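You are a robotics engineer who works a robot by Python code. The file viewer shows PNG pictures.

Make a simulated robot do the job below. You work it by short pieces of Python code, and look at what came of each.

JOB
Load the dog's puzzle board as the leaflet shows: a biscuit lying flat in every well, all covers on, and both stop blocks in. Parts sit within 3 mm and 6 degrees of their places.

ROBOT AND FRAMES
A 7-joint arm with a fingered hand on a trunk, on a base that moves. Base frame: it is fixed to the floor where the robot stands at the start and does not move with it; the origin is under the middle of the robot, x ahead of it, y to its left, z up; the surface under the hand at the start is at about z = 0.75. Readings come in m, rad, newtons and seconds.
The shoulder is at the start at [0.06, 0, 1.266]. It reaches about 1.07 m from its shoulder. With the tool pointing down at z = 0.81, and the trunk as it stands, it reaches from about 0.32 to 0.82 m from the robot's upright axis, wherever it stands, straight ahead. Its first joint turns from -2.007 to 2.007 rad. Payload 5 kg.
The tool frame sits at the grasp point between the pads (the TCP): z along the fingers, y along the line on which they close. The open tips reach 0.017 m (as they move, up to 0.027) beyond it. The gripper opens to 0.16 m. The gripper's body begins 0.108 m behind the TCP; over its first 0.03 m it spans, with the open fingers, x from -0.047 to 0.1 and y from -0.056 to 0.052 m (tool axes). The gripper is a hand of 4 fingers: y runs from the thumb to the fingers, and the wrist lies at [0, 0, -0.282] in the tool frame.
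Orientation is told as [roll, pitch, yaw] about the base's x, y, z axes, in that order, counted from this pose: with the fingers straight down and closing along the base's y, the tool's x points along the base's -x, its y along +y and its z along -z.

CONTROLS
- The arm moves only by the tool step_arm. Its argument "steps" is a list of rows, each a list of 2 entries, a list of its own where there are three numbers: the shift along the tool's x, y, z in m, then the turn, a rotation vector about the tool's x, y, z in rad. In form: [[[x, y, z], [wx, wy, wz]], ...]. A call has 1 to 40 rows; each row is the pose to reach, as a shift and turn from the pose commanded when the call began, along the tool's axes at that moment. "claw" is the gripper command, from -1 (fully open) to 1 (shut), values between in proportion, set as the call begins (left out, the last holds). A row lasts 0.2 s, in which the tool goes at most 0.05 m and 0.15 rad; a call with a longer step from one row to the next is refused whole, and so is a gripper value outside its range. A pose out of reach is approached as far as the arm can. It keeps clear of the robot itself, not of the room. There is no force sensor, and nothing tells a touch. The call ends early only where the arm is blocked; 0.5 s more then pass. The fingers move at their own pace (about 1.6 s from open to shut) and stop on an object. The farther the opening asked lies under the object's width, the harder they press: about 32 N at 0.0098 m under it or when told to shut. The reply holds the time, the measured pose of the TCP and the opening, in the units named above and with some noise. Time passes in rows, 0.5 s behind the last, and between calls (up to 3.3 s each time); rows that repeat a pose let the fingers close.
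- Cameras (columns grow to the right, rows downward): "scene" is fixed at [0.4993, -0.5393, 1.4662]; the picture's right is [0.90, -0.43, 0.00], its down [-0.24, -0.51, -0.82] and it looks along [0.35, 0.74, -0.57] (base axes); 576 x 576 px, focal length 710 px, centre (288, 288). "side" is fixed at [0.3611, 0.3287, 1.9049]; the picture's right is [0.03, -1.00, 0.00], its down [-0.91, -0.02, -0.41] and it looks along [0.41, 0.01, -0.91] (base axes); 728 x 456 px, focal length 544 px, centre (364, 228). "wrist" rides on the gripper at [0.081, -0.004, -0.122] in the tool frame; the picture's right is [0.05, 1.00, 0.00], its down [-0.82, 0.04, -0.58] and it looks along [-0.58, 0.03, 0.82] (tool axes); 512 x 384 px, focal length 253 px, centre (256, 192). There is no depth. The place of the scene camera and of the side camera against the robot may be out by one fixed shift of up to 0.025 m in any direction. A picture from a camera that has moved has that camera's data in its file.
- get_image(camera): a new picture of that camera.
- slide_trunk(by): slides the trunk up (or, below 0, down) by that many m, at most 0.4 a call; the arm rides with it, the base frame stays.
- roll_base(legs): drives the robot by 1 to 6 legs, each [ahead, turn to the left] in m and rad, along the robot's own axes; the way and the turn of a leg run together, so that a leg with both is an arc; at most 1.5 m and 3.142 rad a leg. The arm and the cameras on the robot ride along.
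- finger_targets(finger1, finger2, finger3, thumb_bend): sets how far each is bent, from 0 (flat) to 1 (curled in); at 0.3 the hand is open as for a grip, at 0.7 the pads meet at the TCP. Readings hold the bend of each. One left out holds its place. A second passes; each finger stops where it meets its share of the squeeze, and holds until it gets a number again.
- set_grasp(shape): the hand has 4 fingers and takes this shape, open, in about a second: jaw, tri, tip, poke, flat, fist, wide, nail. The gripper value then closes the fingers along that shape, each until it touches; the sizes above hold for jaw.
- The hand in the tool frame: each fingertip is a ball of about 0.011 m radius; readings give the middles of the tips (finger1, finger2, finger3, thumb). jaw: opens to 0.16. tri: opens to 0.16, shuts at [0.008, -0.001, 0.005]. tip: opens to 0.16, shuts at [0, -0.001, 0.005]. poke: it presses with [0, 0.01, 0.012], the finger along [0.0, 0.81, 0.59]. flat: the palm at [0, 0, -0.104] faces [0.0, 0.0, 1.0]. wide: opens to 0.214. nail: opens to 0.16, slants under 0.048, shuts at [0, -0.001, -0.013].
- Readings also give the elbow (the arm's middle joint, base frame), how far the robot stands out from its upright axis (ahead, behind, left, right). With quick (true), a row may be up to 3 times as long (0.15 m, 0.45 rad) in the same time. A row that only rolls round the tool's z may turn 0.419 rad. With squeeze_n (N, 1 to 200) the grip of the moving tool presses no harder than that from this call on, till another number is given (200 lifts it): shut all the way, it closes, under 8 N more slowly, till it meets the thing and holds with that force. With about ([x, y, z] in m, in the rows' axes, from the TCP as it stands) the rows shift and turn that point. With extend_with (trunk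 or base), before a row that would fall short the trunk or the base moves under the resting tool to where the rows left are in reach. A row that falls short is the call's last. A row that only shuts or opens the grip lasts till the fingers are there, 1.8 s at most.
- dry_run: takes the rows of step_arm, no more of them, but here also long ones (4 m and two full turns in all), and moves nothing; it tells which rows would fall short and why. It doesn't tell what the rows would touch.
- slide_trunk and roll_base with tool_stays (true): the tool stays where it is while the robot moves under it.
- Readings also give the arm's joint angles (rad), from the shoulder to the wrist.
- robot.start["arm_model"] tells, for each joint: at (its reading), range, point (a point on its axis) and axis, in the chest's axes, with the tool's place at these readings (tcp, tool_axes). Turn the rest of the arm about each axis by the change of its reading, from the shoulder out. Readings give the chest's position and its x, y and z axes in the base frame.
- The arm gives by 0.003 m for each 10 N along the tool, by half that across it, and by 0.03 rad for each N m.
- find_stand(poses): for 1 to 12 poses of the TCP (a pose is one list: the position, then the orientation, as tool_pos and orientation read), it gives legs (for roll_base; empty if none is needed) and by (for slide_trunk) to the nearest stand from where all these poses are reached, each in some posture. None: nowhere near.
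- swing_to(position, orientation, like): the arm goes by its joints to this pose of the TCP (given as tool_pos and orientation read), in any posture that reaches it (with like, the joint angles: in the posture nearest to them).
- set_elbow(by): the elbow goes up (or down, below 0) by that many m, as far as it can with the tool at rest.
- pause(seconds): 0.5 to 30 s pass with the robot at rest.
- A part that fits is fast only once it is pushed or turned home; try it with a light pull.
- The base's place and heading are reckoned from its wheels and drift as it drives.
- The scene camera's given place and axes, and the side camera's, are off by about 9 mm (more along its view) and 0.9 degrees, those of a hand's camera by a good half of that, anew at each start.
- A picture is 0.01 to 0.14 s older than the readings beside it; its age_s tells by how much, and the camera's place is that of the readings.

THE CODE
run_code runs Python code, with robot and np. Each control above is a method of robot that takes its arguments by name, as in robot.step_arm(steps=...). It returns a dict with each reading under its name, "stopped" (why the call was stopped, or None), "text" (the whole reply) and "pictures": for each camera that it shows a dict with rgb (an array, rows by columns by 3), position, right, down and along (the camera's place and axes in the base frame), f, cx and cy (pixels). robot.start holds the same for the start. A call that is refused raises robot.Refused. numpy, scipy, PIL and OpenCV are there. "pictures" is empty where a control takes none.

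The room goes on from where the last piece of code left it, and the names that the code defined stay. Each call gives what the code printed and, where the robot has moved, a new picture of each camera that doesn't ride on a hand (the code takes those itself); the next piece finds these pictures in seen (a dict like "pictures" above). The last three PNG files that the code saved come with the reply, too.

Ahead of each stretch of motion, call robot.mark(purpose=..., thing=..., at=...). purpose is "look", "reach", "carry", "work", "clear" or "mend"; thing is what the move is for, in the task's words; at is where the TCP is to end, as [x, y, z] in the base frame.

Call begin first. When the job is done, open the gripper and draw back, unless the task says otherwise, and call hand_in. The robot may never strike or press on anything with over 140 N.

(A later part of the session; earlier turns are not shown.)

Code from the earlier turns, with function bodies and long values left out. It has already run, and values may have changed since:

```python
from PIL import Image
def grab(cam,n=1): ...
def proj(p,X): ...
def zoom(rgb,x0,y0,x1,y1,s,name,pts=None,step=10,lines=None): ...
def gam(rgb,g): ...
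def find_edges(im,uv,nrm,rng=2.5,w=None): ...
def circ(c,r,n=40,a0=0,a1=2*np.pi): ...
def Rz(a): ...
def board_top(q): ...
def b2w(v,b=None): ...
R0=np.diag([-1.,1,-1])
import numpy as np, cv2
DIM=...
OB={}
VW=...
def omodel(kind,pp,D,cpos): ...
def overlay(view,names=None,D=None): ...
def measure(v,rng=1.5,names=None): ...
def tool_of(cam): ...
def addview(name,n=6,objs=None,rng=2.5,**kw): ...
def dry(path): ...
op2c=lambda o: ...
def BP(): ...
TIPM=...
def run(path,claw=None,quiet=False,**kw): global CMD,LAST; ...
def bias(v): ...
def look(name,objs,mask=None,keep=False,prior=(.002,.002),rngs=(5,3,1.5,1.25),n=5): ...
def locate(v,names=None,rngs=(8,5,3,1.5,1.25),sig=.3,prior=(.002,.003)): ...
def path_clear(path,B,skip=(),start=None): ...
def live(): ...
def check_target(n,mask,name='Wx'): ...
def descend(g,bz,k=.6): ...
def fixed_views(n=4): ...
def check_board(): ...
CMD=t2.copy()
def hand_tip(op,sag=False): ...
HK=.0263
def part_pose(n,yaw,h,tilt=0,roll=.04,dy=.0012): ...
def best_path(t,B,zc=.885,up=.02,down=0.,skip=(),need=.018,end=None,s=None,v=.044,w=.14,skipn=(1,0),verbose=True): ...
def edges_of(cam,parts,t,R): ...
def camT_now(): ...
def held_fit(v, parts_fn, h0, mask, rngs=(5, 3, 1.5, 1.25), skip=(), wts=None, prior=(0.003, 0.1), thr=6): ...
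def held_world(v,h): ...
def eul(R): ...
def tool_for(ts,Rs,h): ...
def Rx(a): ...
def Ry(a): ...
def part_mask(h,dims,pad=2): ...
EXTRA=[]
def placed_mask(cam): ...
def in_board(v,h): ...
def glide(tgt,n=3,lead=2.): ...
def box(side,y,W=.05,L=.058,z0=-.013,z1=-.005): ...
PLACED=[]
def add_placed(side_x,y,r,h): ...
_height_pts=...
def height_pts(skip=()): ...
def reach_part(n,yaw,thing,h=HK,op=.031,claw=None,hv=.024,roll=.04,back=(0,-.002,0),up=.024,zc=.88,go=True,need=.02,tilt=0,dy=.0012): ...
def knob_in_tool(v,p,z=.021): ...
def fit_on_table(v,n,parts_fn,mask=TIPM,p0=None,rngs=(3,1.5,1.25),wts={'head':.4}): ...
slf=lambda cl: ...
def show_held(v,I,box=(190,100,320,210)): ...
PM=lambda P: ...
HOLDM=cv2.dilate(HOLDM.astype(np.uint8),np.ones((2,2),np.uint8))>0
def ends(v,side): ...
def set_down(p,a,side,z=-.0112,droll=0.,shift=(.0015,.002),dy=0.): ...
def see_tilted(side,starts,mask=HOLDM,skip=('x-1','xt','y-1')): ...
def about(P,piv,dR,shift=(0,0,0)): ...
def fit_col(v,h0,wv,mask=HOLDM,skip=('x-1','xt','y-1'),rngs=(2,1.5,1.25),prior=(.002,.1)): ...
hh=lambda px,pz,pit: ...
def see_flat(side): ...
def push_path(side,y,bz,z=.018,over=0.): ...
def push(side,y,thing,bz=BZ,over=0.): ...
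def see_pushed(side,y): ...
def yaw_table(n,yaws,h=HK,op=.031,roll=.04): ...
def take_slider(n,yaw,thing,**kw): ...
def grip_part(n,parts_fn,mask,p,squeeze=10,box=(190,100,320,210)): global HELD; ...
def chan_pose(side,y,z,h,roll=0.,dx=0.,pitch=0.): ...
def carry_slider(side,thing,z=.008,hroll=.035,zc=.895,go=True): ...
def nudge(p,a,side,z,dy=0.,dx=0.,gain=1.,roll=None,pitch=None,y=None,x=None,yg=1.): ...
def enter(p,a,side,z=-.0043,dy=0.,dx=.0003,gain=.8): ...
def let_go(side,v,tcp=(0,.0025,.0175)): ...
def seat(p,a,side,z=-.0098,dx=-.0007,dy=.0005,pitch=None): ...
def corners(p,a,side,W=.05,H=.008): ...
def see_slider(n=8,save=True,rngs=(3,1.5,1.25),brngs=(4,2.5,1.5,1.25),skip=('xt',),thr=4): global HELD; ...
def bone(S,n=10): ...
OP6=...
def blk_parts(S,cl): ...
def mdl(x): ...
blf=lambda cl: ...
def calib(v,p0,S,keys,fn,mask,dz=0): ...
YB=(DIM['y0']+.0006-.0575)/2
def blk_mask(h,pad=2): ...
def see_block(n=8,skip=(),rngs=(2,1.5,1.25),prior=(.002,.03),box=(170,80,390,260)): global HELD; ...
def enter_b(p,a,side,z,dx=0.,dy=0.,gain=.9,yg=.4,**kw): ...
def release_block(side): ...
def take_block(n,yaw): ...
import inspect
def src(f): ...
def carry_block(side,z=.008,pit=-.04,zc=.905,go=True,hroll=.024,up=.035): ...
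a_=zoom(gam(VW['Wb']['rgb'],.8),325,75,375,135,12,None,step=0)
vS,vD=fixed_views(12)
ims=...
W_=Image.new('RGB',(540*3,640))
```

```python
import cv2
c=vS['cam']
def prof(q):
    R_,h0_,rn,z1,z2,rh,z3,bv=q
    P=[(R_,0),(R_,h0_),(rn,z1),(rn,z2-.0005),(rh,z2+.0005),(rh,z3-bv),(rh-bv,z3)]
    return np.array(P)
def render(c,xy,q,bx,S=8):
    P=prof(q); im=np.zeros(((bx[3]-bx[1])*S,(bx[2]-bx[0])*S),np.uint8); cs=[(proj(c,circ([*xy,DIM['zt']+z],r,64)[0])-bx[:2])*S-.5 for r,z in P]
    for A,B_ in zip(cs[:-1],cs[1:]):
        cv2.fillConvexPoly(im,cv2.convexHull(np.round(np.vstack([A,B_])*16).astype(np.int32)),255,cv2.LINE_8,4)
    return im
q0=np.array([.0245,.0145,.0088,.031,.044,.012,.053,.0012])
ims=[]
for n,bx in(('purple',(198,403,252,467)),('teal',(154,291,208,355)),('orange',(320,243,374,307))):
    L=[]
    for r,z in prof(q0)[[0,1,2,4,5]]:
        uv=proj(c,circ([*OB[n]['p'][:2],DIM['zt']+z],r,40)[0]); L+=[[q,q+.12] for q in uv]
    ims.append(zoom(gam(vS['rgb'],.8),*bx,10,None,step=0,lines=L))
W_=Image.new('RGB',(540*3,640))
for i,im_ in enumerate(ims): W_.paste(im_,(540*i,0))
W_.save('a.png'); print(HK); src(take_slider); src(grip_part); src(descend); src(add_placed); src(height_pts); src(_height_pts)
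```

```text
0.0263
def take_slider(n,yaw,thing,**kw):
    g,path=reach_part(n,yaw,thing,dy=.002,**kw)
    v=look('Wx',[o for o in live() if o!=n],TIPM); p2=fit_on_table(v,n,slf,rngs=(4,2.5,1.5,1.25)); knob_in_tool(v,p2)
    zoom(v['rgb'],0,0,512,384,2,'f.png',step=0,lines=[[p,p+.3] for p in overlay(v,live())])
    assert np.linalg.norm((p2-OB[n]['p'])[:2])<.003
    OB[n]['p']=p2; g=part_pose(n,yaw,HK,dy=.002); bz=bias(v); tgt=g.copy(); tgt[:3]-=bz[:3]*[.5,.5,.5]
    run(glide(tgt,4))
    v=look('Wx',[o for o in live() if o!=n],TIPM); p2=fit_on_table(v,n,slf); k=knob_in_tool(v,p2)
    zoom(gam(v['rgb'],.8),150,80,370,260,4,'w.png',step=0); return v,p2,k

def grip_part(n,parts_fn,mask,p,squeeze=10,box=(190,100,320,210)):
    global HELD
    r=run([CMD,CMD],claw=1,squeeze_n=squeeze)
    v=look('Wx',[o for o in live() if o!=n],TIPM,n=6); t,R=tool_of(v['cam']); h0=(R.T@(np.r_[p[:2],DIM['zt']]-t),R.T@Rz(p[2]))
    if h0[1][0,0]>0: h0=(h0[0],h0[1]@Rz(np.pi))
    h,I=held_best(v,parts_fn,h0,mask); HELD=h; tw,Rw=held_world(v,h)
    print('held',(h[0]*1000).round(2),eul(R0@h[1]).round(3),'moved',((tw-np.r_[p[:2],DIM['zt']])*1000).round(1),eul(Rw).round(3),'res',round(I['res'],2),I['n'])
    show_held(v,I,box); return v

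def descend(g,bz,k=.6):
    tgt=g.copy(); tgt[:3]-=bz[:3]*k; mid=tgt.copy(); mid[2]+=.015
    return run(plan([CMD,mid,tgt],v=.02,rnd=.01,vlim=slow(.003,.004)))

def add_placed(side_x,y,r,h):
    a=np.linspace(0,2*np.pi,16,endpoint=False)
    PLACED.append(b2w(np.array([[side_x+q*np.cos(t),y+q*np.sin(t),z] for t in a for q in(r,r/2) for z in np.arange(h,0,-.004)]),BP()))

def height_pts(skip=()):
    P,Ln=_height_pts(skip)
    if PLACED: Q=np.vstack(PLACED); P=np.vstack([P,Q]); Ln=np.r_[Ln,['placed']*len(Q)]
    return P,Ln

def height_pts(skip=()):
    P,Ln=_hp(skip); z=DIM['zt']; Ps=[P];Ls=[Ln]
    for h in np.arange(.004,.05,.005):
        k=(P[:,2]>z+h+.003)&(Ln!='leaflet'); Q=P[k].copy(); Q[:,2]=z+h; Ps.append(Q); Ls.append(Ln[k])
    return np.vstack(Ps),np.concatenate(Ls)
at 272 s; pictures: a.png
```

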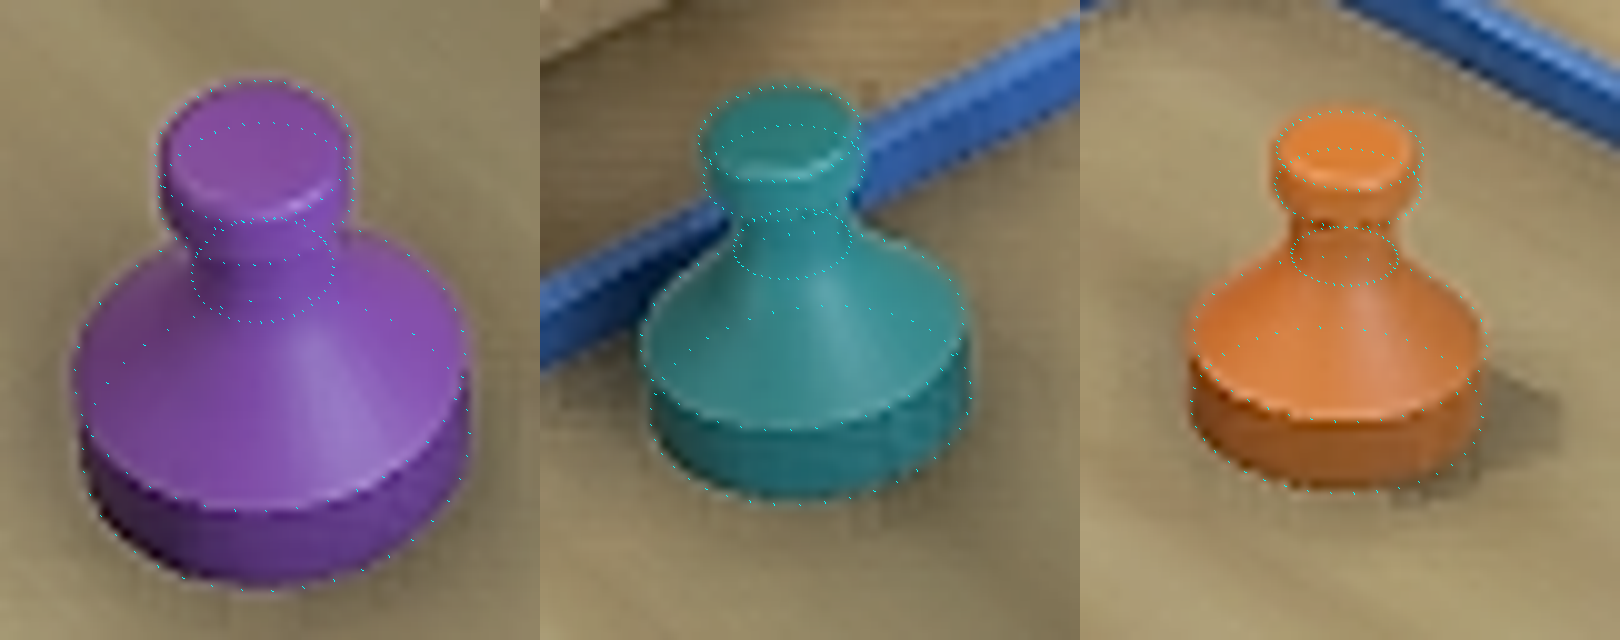

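```python
HC=.0415
def book_block(side):
    EXTRA.append(box(side,YB,.05,.056,0,.0045)); EXTRA.append(box(side,YB,.025,.048,.004,.021))
    PLACED.append(b2w(np.array([[side*DIM['co']+x,YB+y,z] for x in np.linspace(-.012,.012,7) for y in np.linspace(-.021,.021,11) for z in(.008,.012,.016,.021)]+[[side*DIM['co']+x,YB+y,.0045] for x in np.linspace(-.0245,.0245,11) for y in np.linspace(-.028,.028,12)]),BP()))
book_block(-1)
for n in('teal','purple','orange'):
    print(n); yaw_table(n,[-1.,-.8,-.6,-.4,-.2,0,.3,.6],h=HC,op=.038,roll=.045)
g,path=reach_part('teal',-.6,'teal cover',h=HC,op=.052,hv=.032,roll=.045,back=(0,0,0),up=.036,zc=.89,go=False,dy=.0015)
print(g); print(path.round(4))
```

```text
teal
-1.0 [(np.float64(36.4), 'tray'), (np.float64(22.0), 'tray')]
-0.8 [(np.float64(25.1), 'board'), (np.float64(23.3), 'tray')]
-0.6 [(np.float64(15.7), 'board'), (np.float64(10.9), 'board')]
-0.4 [(np.float64(14.6), 'board'), (np.float64(4.2), 'board')]
-0.2 [(np.float64(14.6), 'board'), (np.float64(0.5), 'board')]
0 [(np.float64(14.6), 'board'), (np.float64(-1.1), 'board')]
0.3 [(np.float64(-1.1), 'placed'), (np.float64(-1.1), 'placed')]
0.6 [(np.float64(12.5), 'placed'), (np.float64(-1.1), 'board')]
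purple
-1.0 [(np.float64(36.2), 'tray'), (np.float64(36.2), 'tray')]
-0.8 [(np.float64(38.0), 'tray'), (np.float64(38.0), 'tray')]
-0.6 [(np.float64(40.7), 'tray'), (np.float64(40.7), 'tray')]
-0.4 [(np.float64(44.4), 'tray'), (np.float64(44.4), 'tray')]
-0.2 [(np.float64(49.0), 'tray'), (np.float64(49.0), 'tray')]
0 [(np.float64(54.4), 'tray'), (np.float64(54.4), 'tray')]
0.3 [(np.float64(51.3), 'tray'), (np.float64(36.5), 'tray')]
0.6 [(np.float64(39.1), 'tray'), (np.float64(20.4), 'tray')]
orange
-1.0 [(np.float64(40.2), 'tray'), (np.float64(18.8), 'tray')]
-0.8 [(np.float64(39.2), 'tray'), (np.float64(18.9), 'tray')]
-0.6 [(np.float64(41.2), 'tray'), (np.float64(18.8), 'tray')]
-0.4 [(np.float64(39.1), 'tray'), (np.float64(20.6), 'tray')]
-0.2 [(np.float64(39.1), 'tray'), (np.float64(24.8), 'tray')]
0 [(np.float64(39.2), 'tray'), (np.float64(23.8), 'tray')]
0.3 [(np.float64(27.5), 'leaflet'), (np.float64(26.3), 'tray')]
0.6 [(np.float64(34.8), 'leaflet'), (np.float64(23.8), 'tray')]
bow 0 skew 0 clear 0.0261 placed rows 9
whole way (0.0089, 'placed', 0) every row is in reach
[ 0.7181549   0.29175966  0.82827975 -0.6         0.          0.045     ]
[[ 6.266e-01  4.225e-01  8.605e-01  3.004e-01  7.300e-03  2.350e-02]
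 [ 6.351e-01  4.104e-01  8.826e-01  2.173e-01  6.700e-03  2.550e-02]
 [ 6.488e-01  3.908e-01  8.880e-01  8.190e-02  5.600e-03  2.870e-02]
 [ 6.626e-01  3.711e-01  8.900e-01 -5.350e-02  4.500e-03  3.200e-02]
 [ 6.763e-01  3.514e-01  8.900e-01 -1.889e-01  3.400e-03  3.520e-02]
 [ 6.901e-01  3.318e-01  8.887e-01 -3.242e-01  2.200e-03  3.840e-02]
 [ 7.039e-01  3.121e-01  8.819e-01 -4.596e-01  1.100e-03  4.170e-02]
 [ 7.158e-01  2.951e-01  8.709e-01 -5.769e-01  2.000e-04  4.440e-02]
 [ 7.182e-01  2.918e-01  8.603e-01 -6.000e-01  0.000e+00  4.500e-02]]
at 272 s; pictures: scene, side
```

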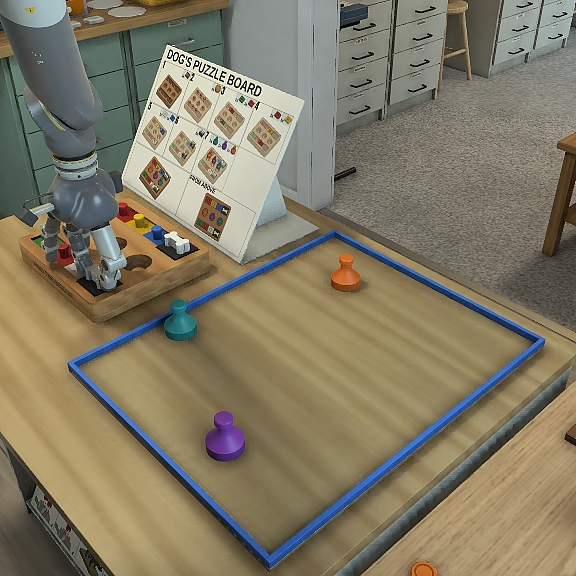

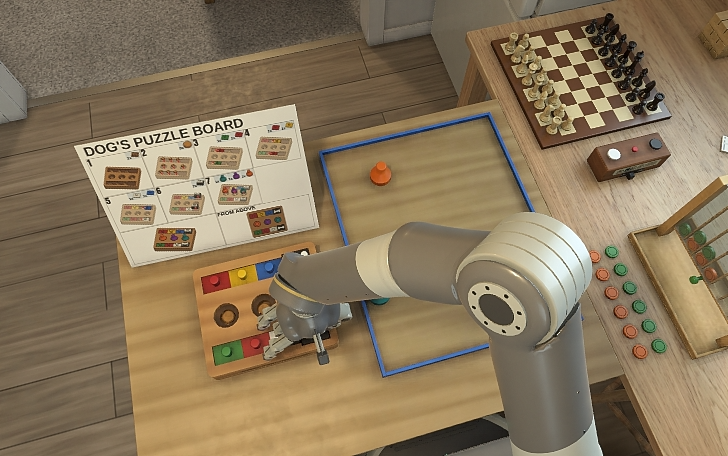

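```python
robot.mark(purpose='clear',thing='stop block',at=(CMD[:3]+[0,0,.03]).round(4).tolist())
t1=CMD.copy(); t1[2]+=.0012; t2=CMD.copy(); t2[2]+=.0025
run([t1,t2],claw=op2c(.0505))
g,path=reach_part('teal',-.8,'teal cover',h=HC,op=.05,hv=.03,roll=.045,back=(0,0,0),up=.04,zc=.892,dy=.0015)
v,p1=check_target('teal',OP6|TIPM); knob_in_tool(v,p1,.036)
zoom(v['rgb'],0,0,512,384,2,'f.png',step=0,lines=[[p,p+.3] for p in overlay(v,live())])
zoom(gam(v['rgb'],.8),170,70,350,230,6,'w.png',step=0)
```

```text
t 272.4 rows 2 err [ 0.1  1.5 -0.5 -2.5  2.7  4.5] open 0.0485 tips [0.0005, 0.0339, 0.0066] [-0.0004, -0.037, 0.0044] bend [0.26, 0.58, 0.26, 0.58] 
bow 0 skew 0 clear 0.0303 placed rows 11
whole way (0.0106, 'placed', 0) every row is in reach
t 275.1 rows 11 err [-0.2  0.4 -2.5 -6.   1.   4. ] open 0.0503 tips [0.0003, 0.0348, 0.0056] [-0.0004, -0.037, 0.0044] bend [0.02, 0.58, 0.02, 0.57] 
Wx fit [ 0.7  0.8 -0.   0.2  0.   0.8] 0.07 28 bias [ 0.6 -0.2 -1.6 -2.   0.4  0.9]
teal seen off by [ 0.2 -0.6 -0.1] (np.float64(0.061325174536095886), 27)
knob in tool [-0.  -3.6 33.8] h 69.9
at 275 s; pictures: scene, side, f.png, w.png
```

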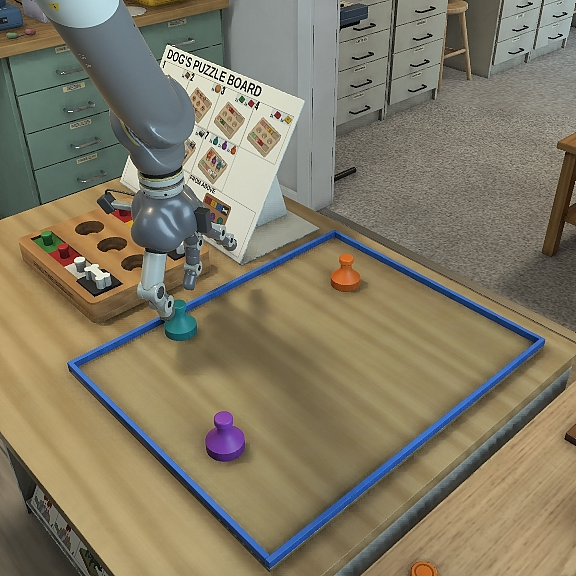

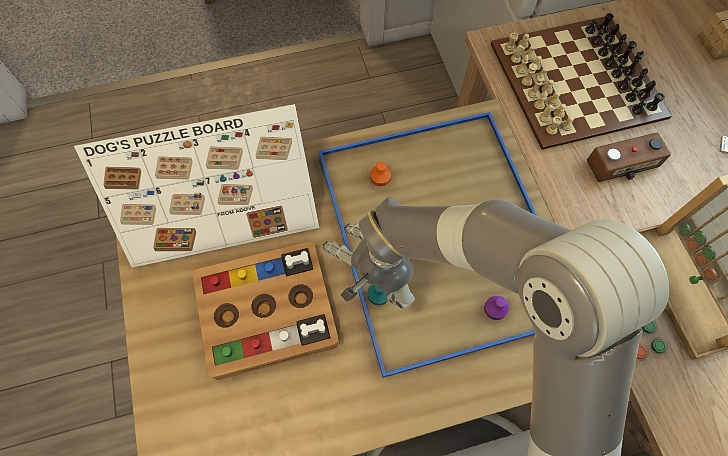

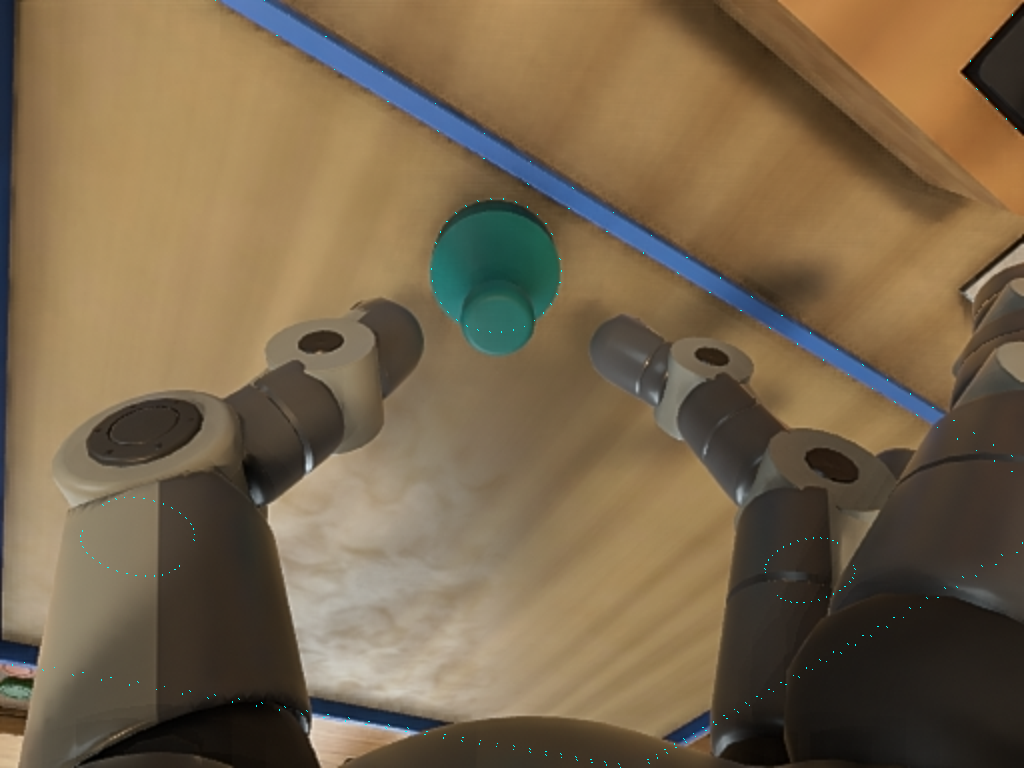

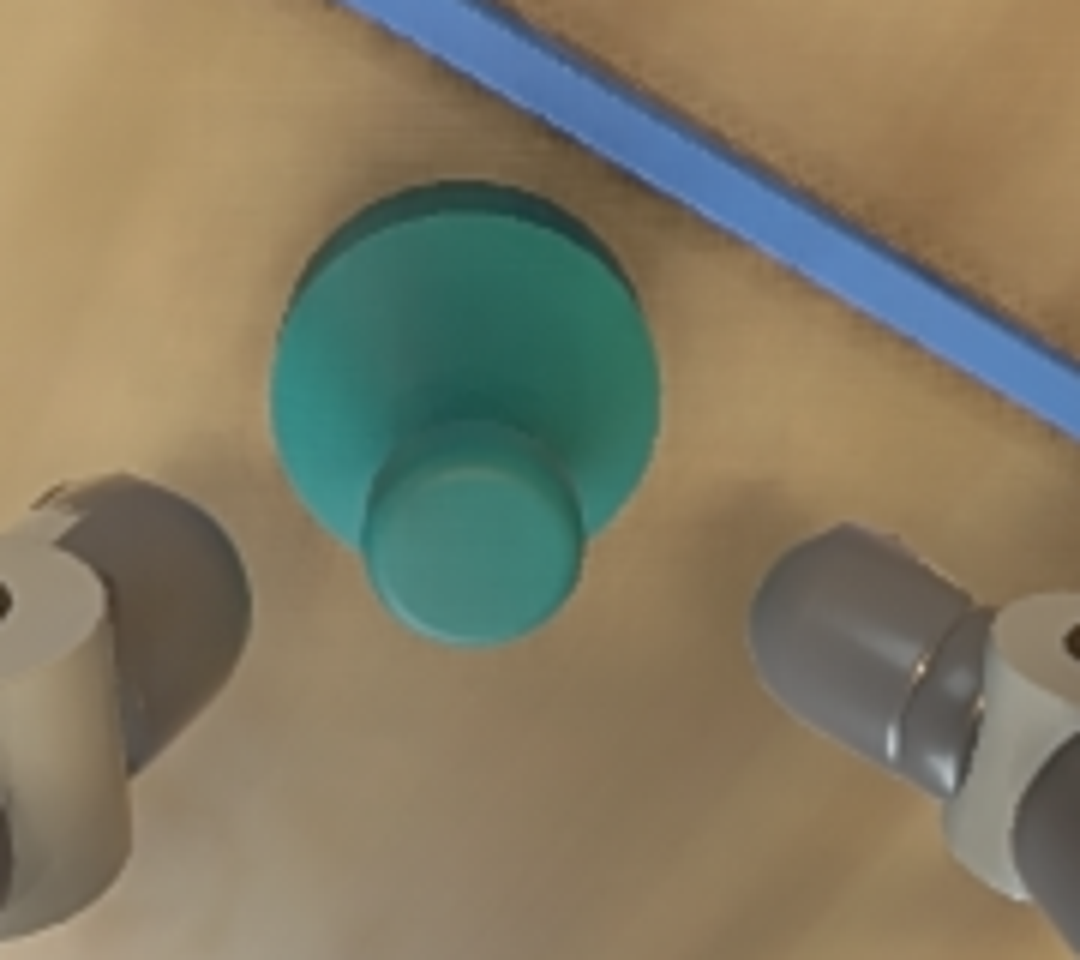

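```python
CS=dict(R=.0245,Rb=.0245,h0=.0145,rh=.012,z3=.052)
def cov_parts(S,cl):
    a=np.arctan2(cl[1],cl[0]); d=np.hypot(cl[0],cl[1]); w=np.arccos(min(.99,S['R']/d))
    return dict(bot=circ([0,0,0],S['Rb'],16,a-w*.72,a+w*.72),rimn=circ([0,0,S['h0']],S['R'],16,a-w*.75,a+w*.75),
                rimL=circ([0,0,S['h0']],S['R'],12,a+w*1.12,a+2.25),rimR=circ([0,0,S['h0']],S['R'],12,a-2.25,a-w*1.12),
                head=circ([0,0,S['z3']],S['rh'],20,a+1.9,a+2*np.pi-1.9))
cvf=lambda cl:cov_parts(CS,cl)
NOM=np.zeros((384,512),bool)
CS1,pc=calib(v,p1,CS,['R','Rb','h0','rh','z3'],cov_parts,NOM)
OB['teal']['p']=np.r_[pc[:2],0]; vh=v; pch=pc
g=part_pose('teal',-.8,HC,roll=.045,dy=.0015); bz=bias(v); tgt=g.copy(); tgt[:3]-=bz[:3]*.6
print(path_clear([tgt],hand_tip(.05)))
run(glide(tgt,4))
v=look('Wx',[o for o in live() if o!='teal'],OP6|TIPM,n=8); CS2,pc=calib(v,pc,CS1,['R','Rb','h0','rh','z3'],cov_parts,NOM); knob_in_tool(v,pc,.036)
cl=v['cam']['position']-np.r_[pc[:2],DIM['zt']]
zoom(gam(v['rgb'],.8),170,80,350,240,6,'w.png',step=0,lines=[[q,q+.2] for q in edges_of(v['cam'],cov_parts(CS2,cl),np.r_[pc[:2],DIM['zt']],np.eye(3))[0]])
```

```text
code204:3: RuntimeWarning: invalid value encountered in arccos
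  a=np.arctan2(cl[1],cl[0]); d=np.hypot(cl[0],cl[1]); w=np.arccos(min(.99,S['R']/d))
{'R': 24.81, 'Rb': 24.6, 'h0': 13.87, 'rh': 11.73, 'z3': 51.44} [ 1.000e-02 -1.200e-01 -4.979e+01] 0.09
(0.0102, 'teal', 0)
t 276.1 rows 4 err [ 0.2  1.2 -1.4 -2.   3.   3. ] open 0.0503 tips [0.0003, 0.0348, 0.0056] [-0.0004, -0.037, 0.0044] bend [0.02, 0.58, 0.02, 0.57] 
Wx fit [ 0.2 -0.6  0.3 -0.1  0.   0.3] 0.11 15 bias [ 0.7  0.4 -0.8  0.4  1.8  0.7]
{'R': 24.81, 'Rb': 24.68, 'h0': 13.64, 'rh': 11.6, 'z3': 51.58} [-0.07 -0.08 29.37] 0.07
knob in tool [-0.1 -2.5  5.5] h 41.6
at 276 s; pictures: scene, side, w.png
```

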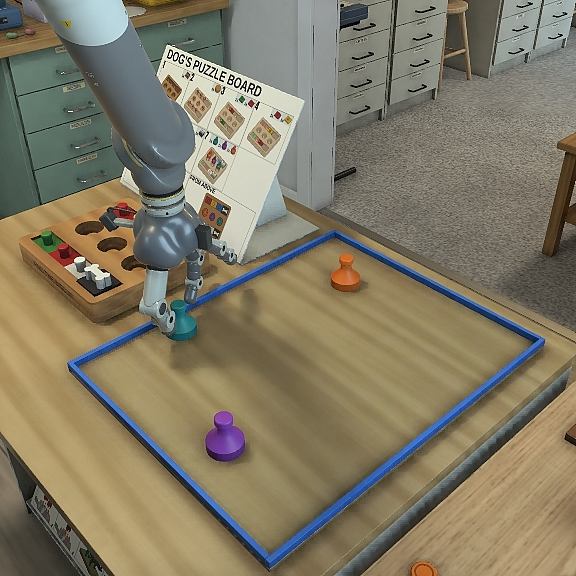

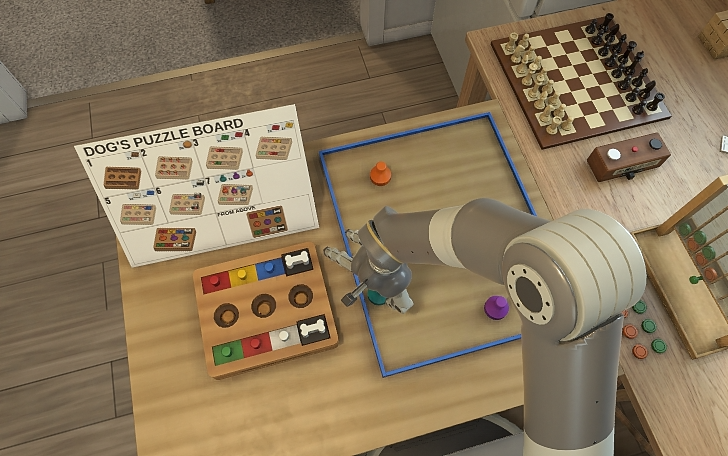

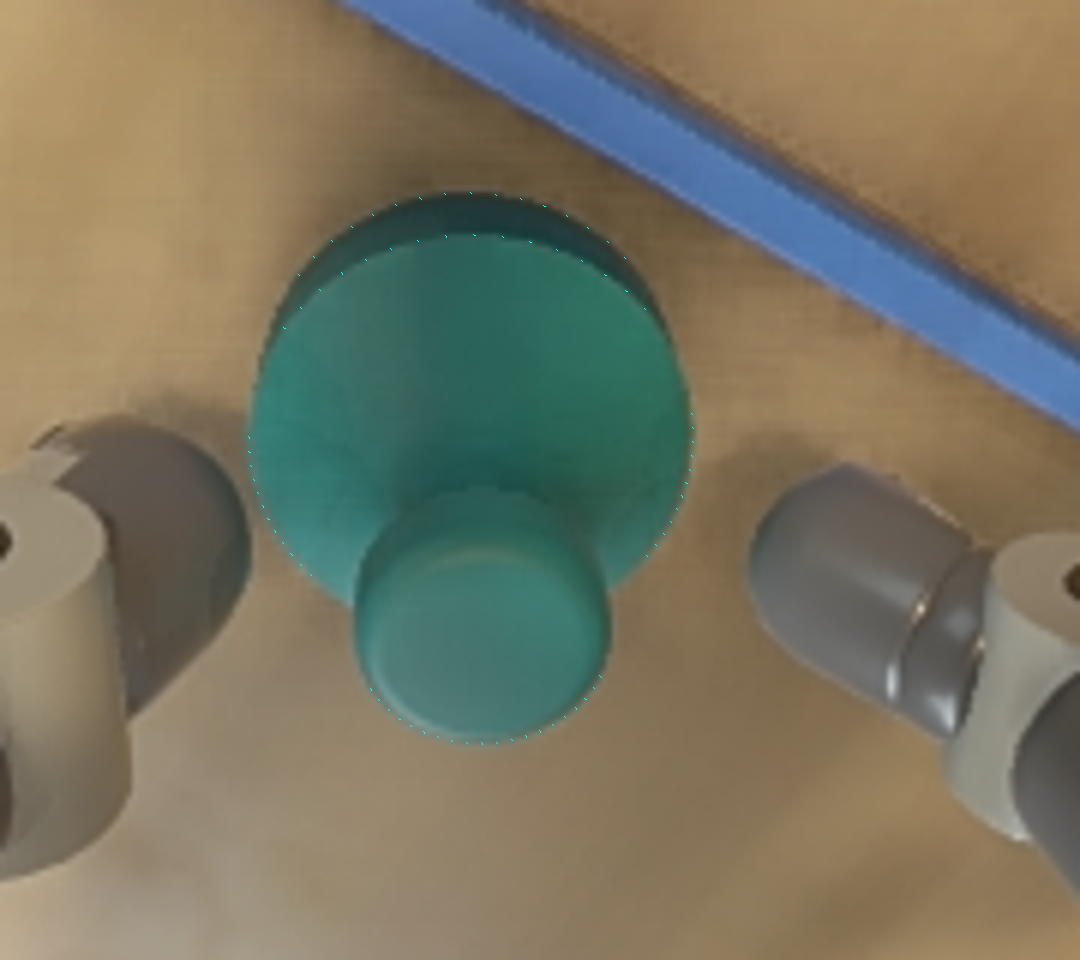

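```python
CS=dict(CS2); pc[2]=0; OB['teal']['p']=pc.copy()
r=run([CMD,CMD],claw=1,squeeze_n=10)
v=look('Wx',[o for o in live() if o!='teal'],OP6|TIPM|HOLDM,n=8)
zoom(gam(v['rgb'],.8),170,80,350,240,6,'w.png',step=10)
```

```text
t 278.6 rows 2 err [ 0.2  1.4 -1.1 -2.   3.   5. ] open 0.0171 tips [0.0, 0.017, 0.0061] [0.0003, -0.0207, 0.0042] bend [0.15, 0.67, 0.15, 0.66] 
Wx fit [ 0.2 -0.5  0.2 -0.1  0.   0.3] 0.11 15 bias [ 0.6  0.6 -0.5  0.5  2.1  1.6]
at 279 s; pictures: scene, side, w.png
```

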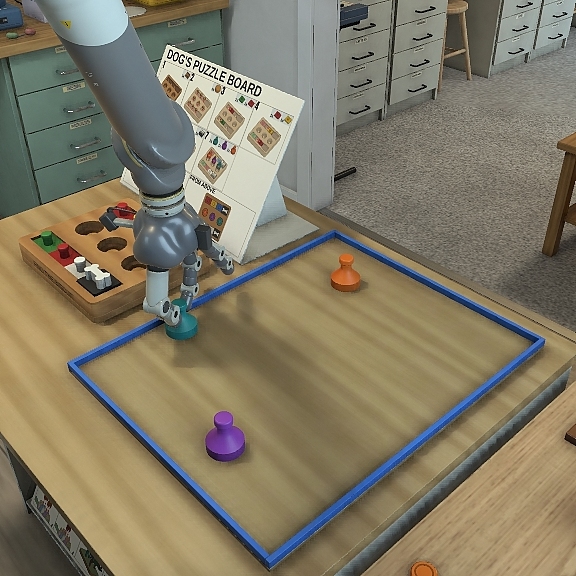

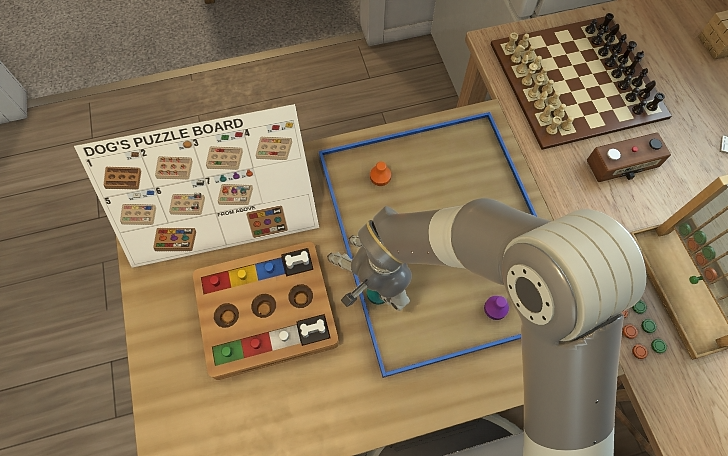

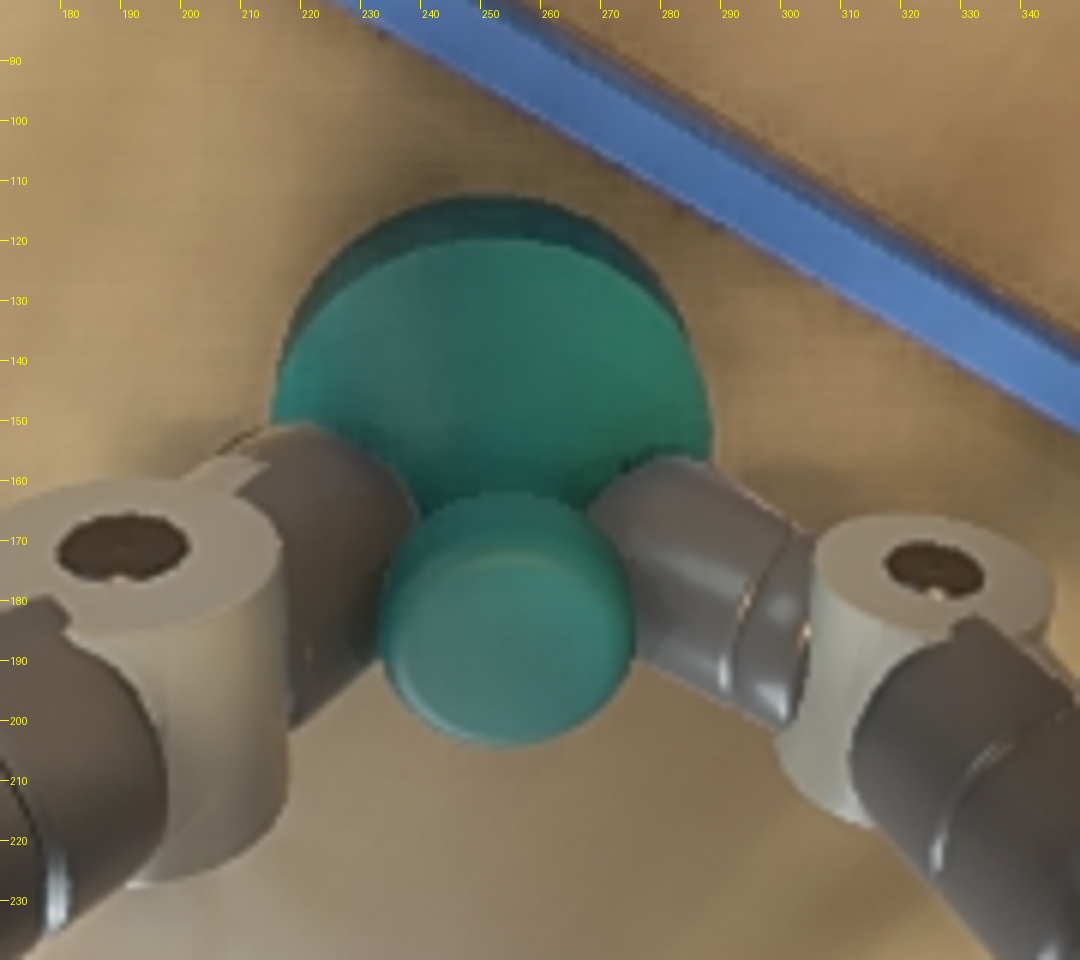

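```python
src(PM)
CVM=PM([[(0,384),(0,150),(198,152),(213,148),(224,148),(236,157),(241,166),(236,172),(235,192),(221,204),(221,216),(205,228),(190,384)],[(266,165),(272,156),(283,153.5),(291,155),(306,165),(322,162),(345,168),(380,200),(512,150),(512,384),(340,384),(325,240),(310,219),(297,208),(296,202),(274,192),(274,176)]])
def cov_held(S,cl):
    a=np.arctan2(cl[1],cl[0]); d=np.hypot(cl[0],cl[1]); w=np.arccos(min(.99,abs(S['R'])/d))
    return dict(bot=circ([0,0,0],S['Rb'],20,a-w*.8,a+w*.8),rimn=circ([0,0,S['h0']],S['R'],16,a-w*.72,a+w*.72),
                rimL=circ([0,0,S['h0']],S['R'],8,a+w*1.03,a+1.8),rimR=circ([0,0,S['h0']],S['R'],8,a-1.8,a-w*1.03),
                head=circ([0,0,S['z3']],S['rh'],20,a+1.9,a+2*np.pi-1.9))
cvh=lambda cl:cov_held(CS,cl)
def cov_fit(v,h0,rngs=(3,2,1.5,1.25),skip=(),prior=(.003,.08)):
    h,I=held_fit(v,cvh,h0,CVM,rngs=rngs,skip=skip,thr=3.5,prior=prior)
    z=h[1][:,2]; x=np.cross(R0[:,1],z); x/=np.linalg.norm(x); h=(h[0],np.stack([x,np.cross(z,x),z],1))   # no yaw of its own
    return h,I
t,R=tool_of(v['cam']); h0=(R.T@(np.r_[pc[:2],DIM['zt']]-t),R.T@Rz(CMD[3])); print((h0[0]*1000).round(2),eul(R0@h0[1]).round(3))
h,I=cov_fit(v,h0); tw,Rw=held_world(v,h)
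print((h[0]*1000).round(2),eul(R0@h[1]).round(3),'moved',((tw-np.r_[pc[:2],DIM['zt']])*1000).round(2),eul(Rw).round(3),I['res'],I['by'],(I['sd']*1000).round(2))
show_held(v,I,(200,100,310,215))
```

```text
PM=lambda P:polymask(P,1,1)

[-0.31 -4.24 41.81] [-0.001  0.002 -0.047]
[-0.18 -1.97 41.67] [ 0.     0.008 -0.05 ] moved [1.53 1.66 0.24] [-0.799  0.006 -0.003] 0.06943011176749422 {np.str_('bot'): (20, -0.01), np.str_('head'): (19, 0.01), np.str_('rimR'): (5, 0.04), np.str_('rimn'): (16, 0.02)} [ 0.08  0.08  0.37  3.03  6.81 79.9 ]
at 279 s; pictures: w.png
```

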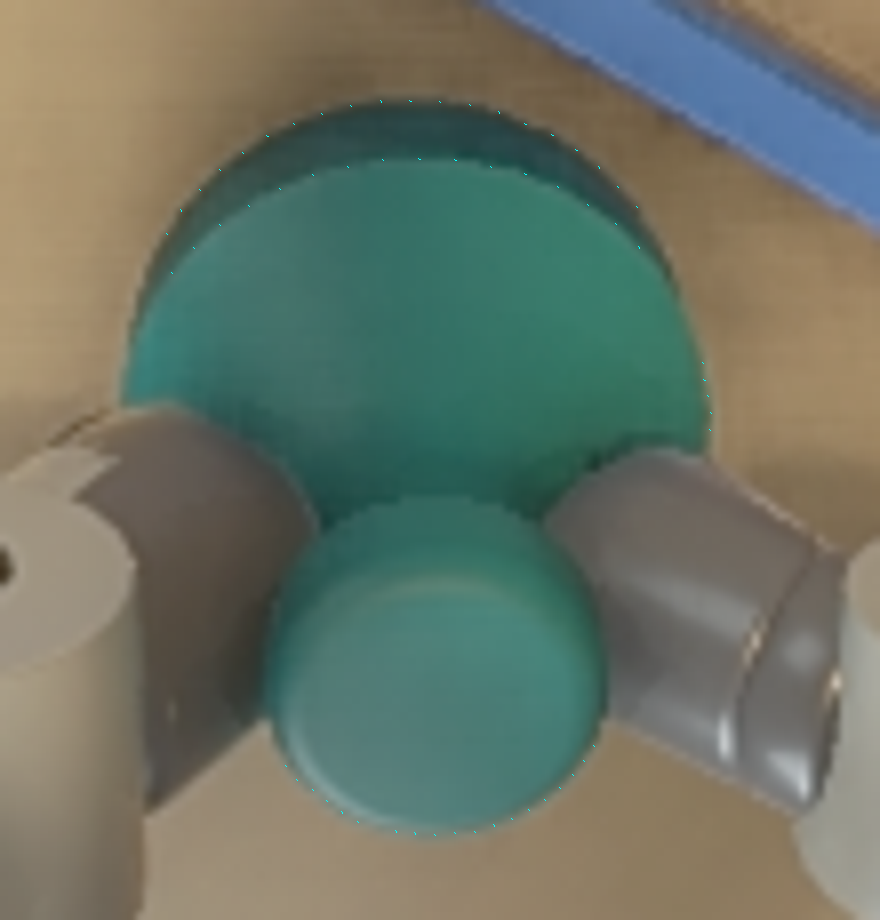

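```python
HELD=h; OB['teal']['gone']=True
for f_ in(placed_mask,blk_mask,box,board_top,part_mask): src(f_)
def cov_pts(S=CS): return np.vstack([circ([0,0,z],r,24)[0] for r,z in((S['R'],0),(S['R'],S['h0']),(S['rh'],.053))])
def cov_balls(h): return [(h[0]+h[1]@q,.0045) for r,z in((.0205,.004),(.0205,.01),(.01,.004)) for q in circ([0,0,z],r,12)[0]]
def seat_pose(y,z,h,yaw=0,pitch=0,roll=0,dx=0,dy=0):
    b=BP(); return tool_for(b2w([dx,y+dy,z],b),Rz(b[3]+yaw)@Ry(pitch)@Rx(roll),h)
def carry_cover(y,thing,z=.008,zc=.895,go=True,up=.03,yaw=0):
    hov=seat_pose(y,z,HELD,yaw); hov[:3]-=[.0005,.0005,0]
    B=hand_tip(.018,True)+cov_balls(HELD)
    path=best_path(hov,B,zc=zc,up=up,down=.012,need=.018,end=.005,skipn=(1,1)); path=np.vstack([path[:-1],path[-1]+[0,0,.0025,0,0,0],path[-1]])
    c=path_clear(path[1:-3],B,start=path[0]); d=dry(path).split('\n')[0]; print('hover',hov.round(4),'whole way',c,d)
    if go:
        assert c[0]>.006 and d.startswith('every')
        robot.mark(purpose='carry',thing=thing,at=(hov[:3]-[0,0,z+.015]).round(4).tolist()); run(path)
    return path
path=carry_cover(-DIM['sp'],'teal cover',go=False); print(path.round(4))
```

```text
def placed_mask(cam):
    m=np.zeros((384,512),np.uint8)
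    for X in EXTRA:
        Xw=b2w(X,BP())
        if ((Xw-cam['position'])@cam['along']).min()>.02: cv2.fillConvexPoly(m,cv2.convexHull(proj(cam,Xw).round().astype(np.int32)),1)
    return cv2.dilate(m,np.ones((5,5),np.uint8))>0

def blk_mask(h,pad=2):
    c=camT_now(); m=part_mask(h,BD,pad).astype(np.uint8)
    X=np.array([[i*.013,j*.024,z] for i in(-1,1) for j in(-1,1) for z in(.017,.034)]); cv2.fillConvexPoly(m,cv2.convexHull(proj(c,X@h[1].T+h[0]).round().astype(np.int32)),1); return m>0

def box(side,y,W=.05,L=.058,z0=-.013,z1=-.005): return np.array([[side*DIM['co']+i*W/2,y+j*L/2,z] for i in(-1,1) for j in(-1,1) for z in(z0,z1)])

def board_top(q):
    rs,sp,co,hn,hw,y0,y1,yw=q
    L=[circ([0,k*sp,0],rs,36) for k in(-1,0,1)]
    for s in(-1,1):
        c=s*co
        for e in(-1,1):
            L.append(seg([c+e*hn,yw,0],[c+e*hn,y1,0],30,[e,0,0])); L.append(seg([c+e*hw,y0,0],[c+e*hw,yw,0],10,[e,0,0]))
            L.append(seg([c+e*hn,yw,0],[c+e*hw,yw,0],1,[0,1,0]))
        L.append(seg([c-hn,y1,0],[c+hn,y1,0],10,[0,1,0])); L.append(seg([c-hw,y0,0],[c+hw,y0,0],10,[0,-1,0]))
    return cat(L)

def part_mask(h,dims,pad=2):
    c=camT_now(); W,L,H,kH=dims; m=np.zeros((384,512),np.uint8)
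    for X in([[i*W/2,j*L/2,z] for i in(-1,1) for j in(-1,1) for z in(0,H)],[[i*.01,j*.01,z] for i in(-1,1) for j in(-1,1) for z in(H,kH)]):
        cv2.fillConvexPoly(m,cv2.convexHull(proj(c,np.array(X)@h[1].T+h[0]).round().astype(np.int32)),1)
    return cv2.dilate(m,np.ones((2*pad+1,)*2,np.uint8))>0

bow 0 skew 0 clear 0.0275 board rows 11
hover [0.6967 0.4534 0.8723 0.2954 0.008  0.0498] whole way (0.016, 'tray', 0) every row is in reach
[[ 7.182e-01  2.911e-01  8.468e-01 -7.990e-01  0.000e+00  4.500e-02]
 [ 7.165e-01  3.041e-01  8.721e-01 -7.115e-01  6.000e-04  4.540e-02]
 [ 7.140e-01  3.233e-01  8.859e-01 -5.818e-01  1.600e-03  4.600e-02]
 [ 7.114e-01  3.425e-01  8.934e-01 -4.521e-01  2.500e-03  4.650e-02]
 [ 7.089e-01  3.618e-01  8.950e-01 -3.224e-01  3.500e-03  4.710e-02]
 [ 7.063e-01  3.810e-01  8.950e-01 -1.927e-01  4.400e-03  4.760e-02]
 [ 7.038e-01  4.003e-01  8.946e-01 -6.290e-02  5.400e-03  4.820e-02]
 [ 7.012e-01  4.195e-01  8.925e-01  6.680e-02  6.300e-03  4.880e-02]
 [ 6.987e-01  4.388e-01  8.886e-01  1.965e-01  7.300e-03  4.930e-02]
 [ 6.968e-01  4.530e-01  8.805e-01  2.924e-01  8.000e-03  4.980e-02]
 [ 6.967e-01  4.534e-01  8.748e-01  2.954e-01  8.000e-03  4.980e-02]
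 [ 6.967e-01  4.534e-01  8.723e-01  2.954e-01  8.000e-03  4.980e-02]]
at 279 s; pictures: scene, side
```

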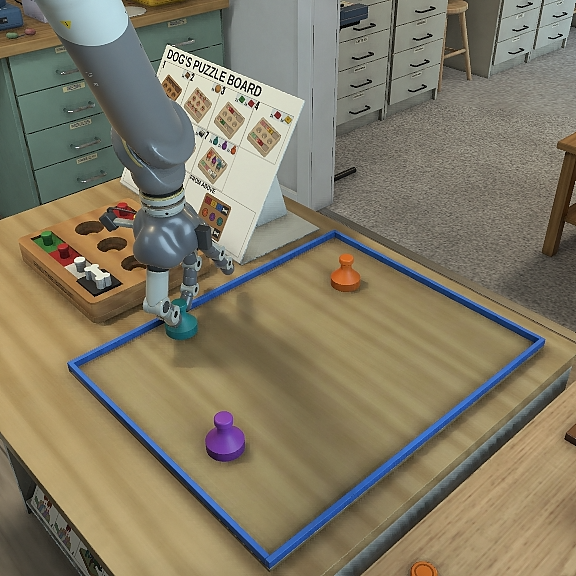

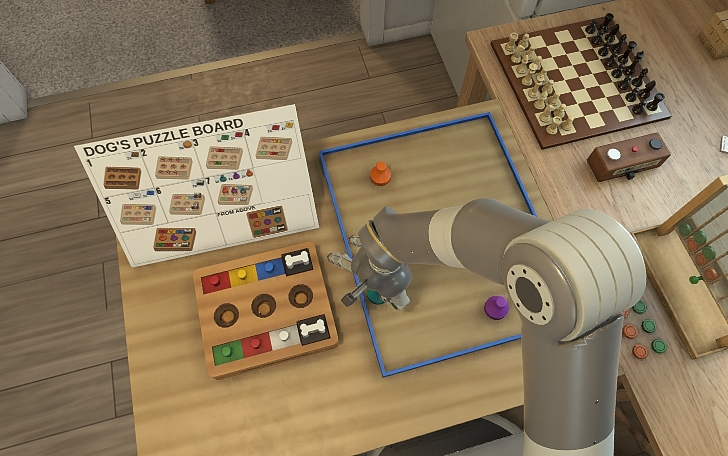

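```python
def cov_mask(h,pad=2):
    c=camT_now(); m=np.zeros((384,512),np.uint8); cv2.fillConvexPoly(m,cv2.convexHull(proj(c,cov_pts()@h[1].T+h[0]).round().astype(np.int32)),1)
    return cv2.dilate(m,np.ones((2*pad+1,)*2,np.uint8))>0
def see_cover(y,n=8,skip=(),rngs=(2,1.5,1.25),prior=(.002,.03),box=(130,0,400,260),pad=2):
    global HELD
    v=addview('H',n=n,objs=['board'],sr=.004,sp=.001); VW.pop('H')
    h,I=cov_fit(v,HELD,rngs=rngs,skip=skip,prior=prior); HELD=h
    v['mask']=CVM|cov_mask(h,pad)|placed_mask(v['cam']); d,e,k=locate(v,rngs=(4,2.5,1.5,1.25),prior=(.003,.004))
    p,a=in_board(v,h)
    print('held',(h[0]*1000).round(2),eul(R0@h[1]).round(3),'res',round(I['res'],2),{str(k):x for k,x in I['by'].items()},'| board fit',(d*1000).round(1),round(e,2),k,'bias',(bias(v)*1000).round(1))
    print('cover from its seat',((p-[0,y,0])*1000).round(2),'yaw,pitch,roll',a.round(4))
    M=measure(v,1.25); zoom(gam(v['rgb'],.7),*box,4,'w.png',step=0,lines=[[q,q+.3] for q in np.vstack([I['e'],M['board'][1]])])
    return v,p,a
ys=-DIM['sp']
path=carry_cover(ys,'teal cover')
v,p,a=see_cover(ys)
```

```text
bow 0 skew 0 clear 0.0275 board rows 11
hover [0.6967 0.4534 0.8723 0.2954 0.008  0.0498] whole way (0.016, 'tray', 0) every row is in reach
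t 281.4 rows 12 err [-1.2  1.1 -1.2 -3.4  5.   6.2] open 0.017 tips [0.0, 0.017, 0.0061] [0.0003, -0.0207, 0.0042] bend [0.28, 0.67, 0.26, 0.66] 
held [ 0.23 -1.93 41.49] [ 0.     0.027 -0.05 ] res 0.1 {'bot': (20, -0.05), 'head': (20, 0.04), 'rimR': (5, -0.05), 'rimn': (14, 0.03)} | board fit [-0.6  0.4  0.6 -1.2 -2.8 -0.8] 0.16 92 bias [ 0.1  0.6 -0.1 -1.   8.2  2.7]
cover from its seat [-0.45  0.4   8.1 ] yaw,pitch,roll [-0.      0.0105  0.0024]
at 281 s; pictures: scene, side, w.png
```

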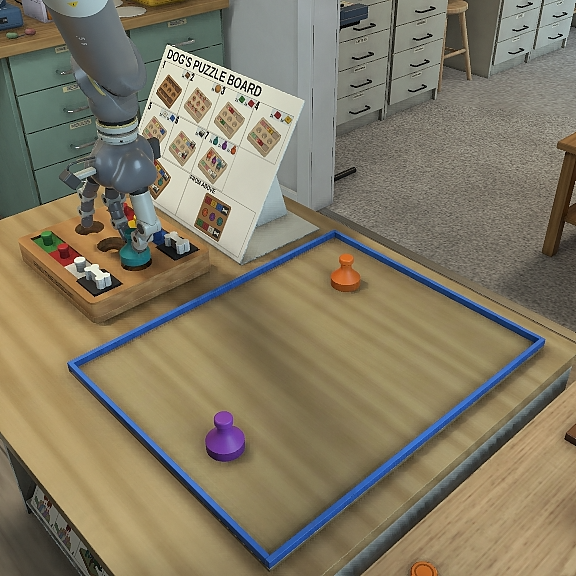

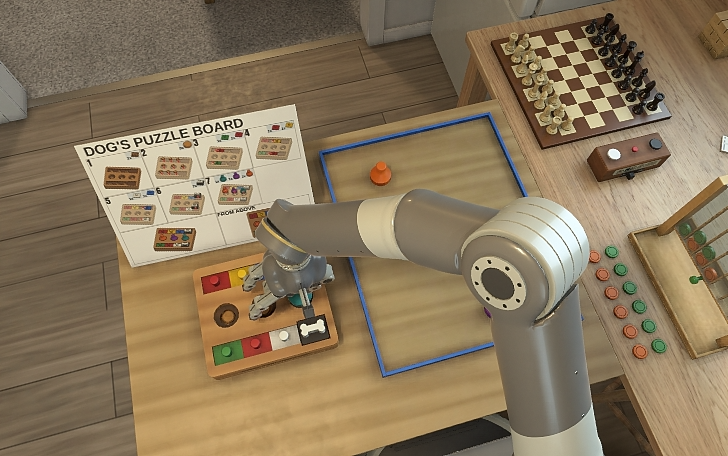

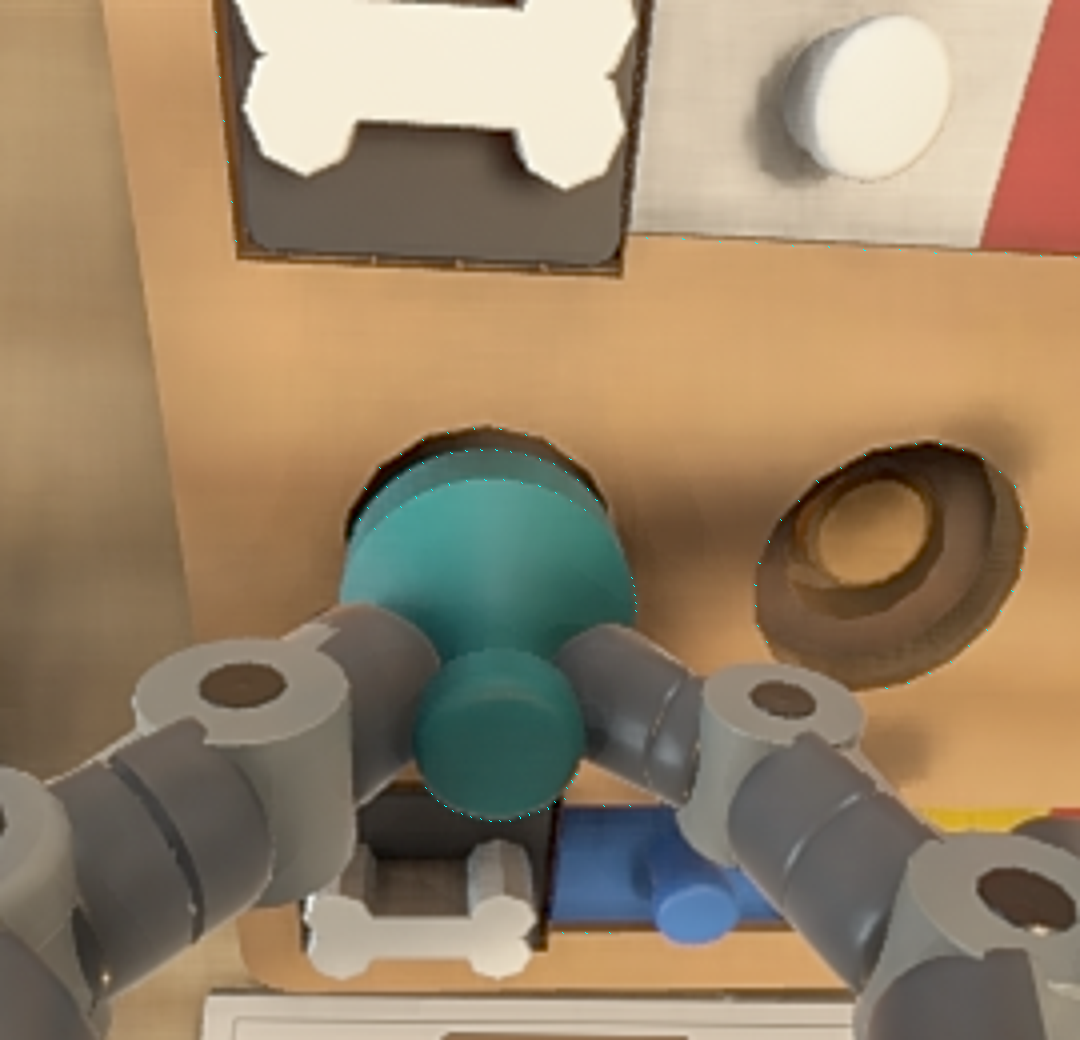

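```python
def cnudge(p,a,y,z,gain=1.,dx=0.,dy=0.,pitch=None,roll=None): return nudge(p,a,0,z,gain=gain,dx=dx,dy=dy,x=0.,y=y,yg=0,pitch=pitch,roll=roll)
tgt=cnudge(p,a,ys,.003,gain=.6); print(((tgt-CMD)*1000).round(1)); run(glide(tgt,2))
v,p,a=see_cover(ys)
```

```text
[ 0.3 -0.1 -5.1 -0.  -0.   0. ]
t 282.1 rows 2 err [-0.9  1.7 -0.4 -3.4  5.   6.2] open 0.017 tips [0.0, 0.017, 0.0061] [0.0003, -0.0207, 0.0042] bend [0.28, 0.67, 0.26, 0.66] 
held [ 1.68 -1.89 45.34] [-0.     0.144 -0.054] res 0.16 {'bot': (20, -0.06), 'head': (20, 0.05), 'rimR': (6, -0.38), 'rimn': (15, 0.05)} | board fit [ 0.1  0.8 -0.9 -0.5 -3.5 -3.2] 0.15 79 bias [-0.7  0.1  0.2 -3.5  9.4  2.5]
cover from its seat [-2.39  0.14 -0.62] yaw,pitch,roll [ 0.0036  0.1264 -0.0011]
at 282 s; pictures: scene, side, w.png
```

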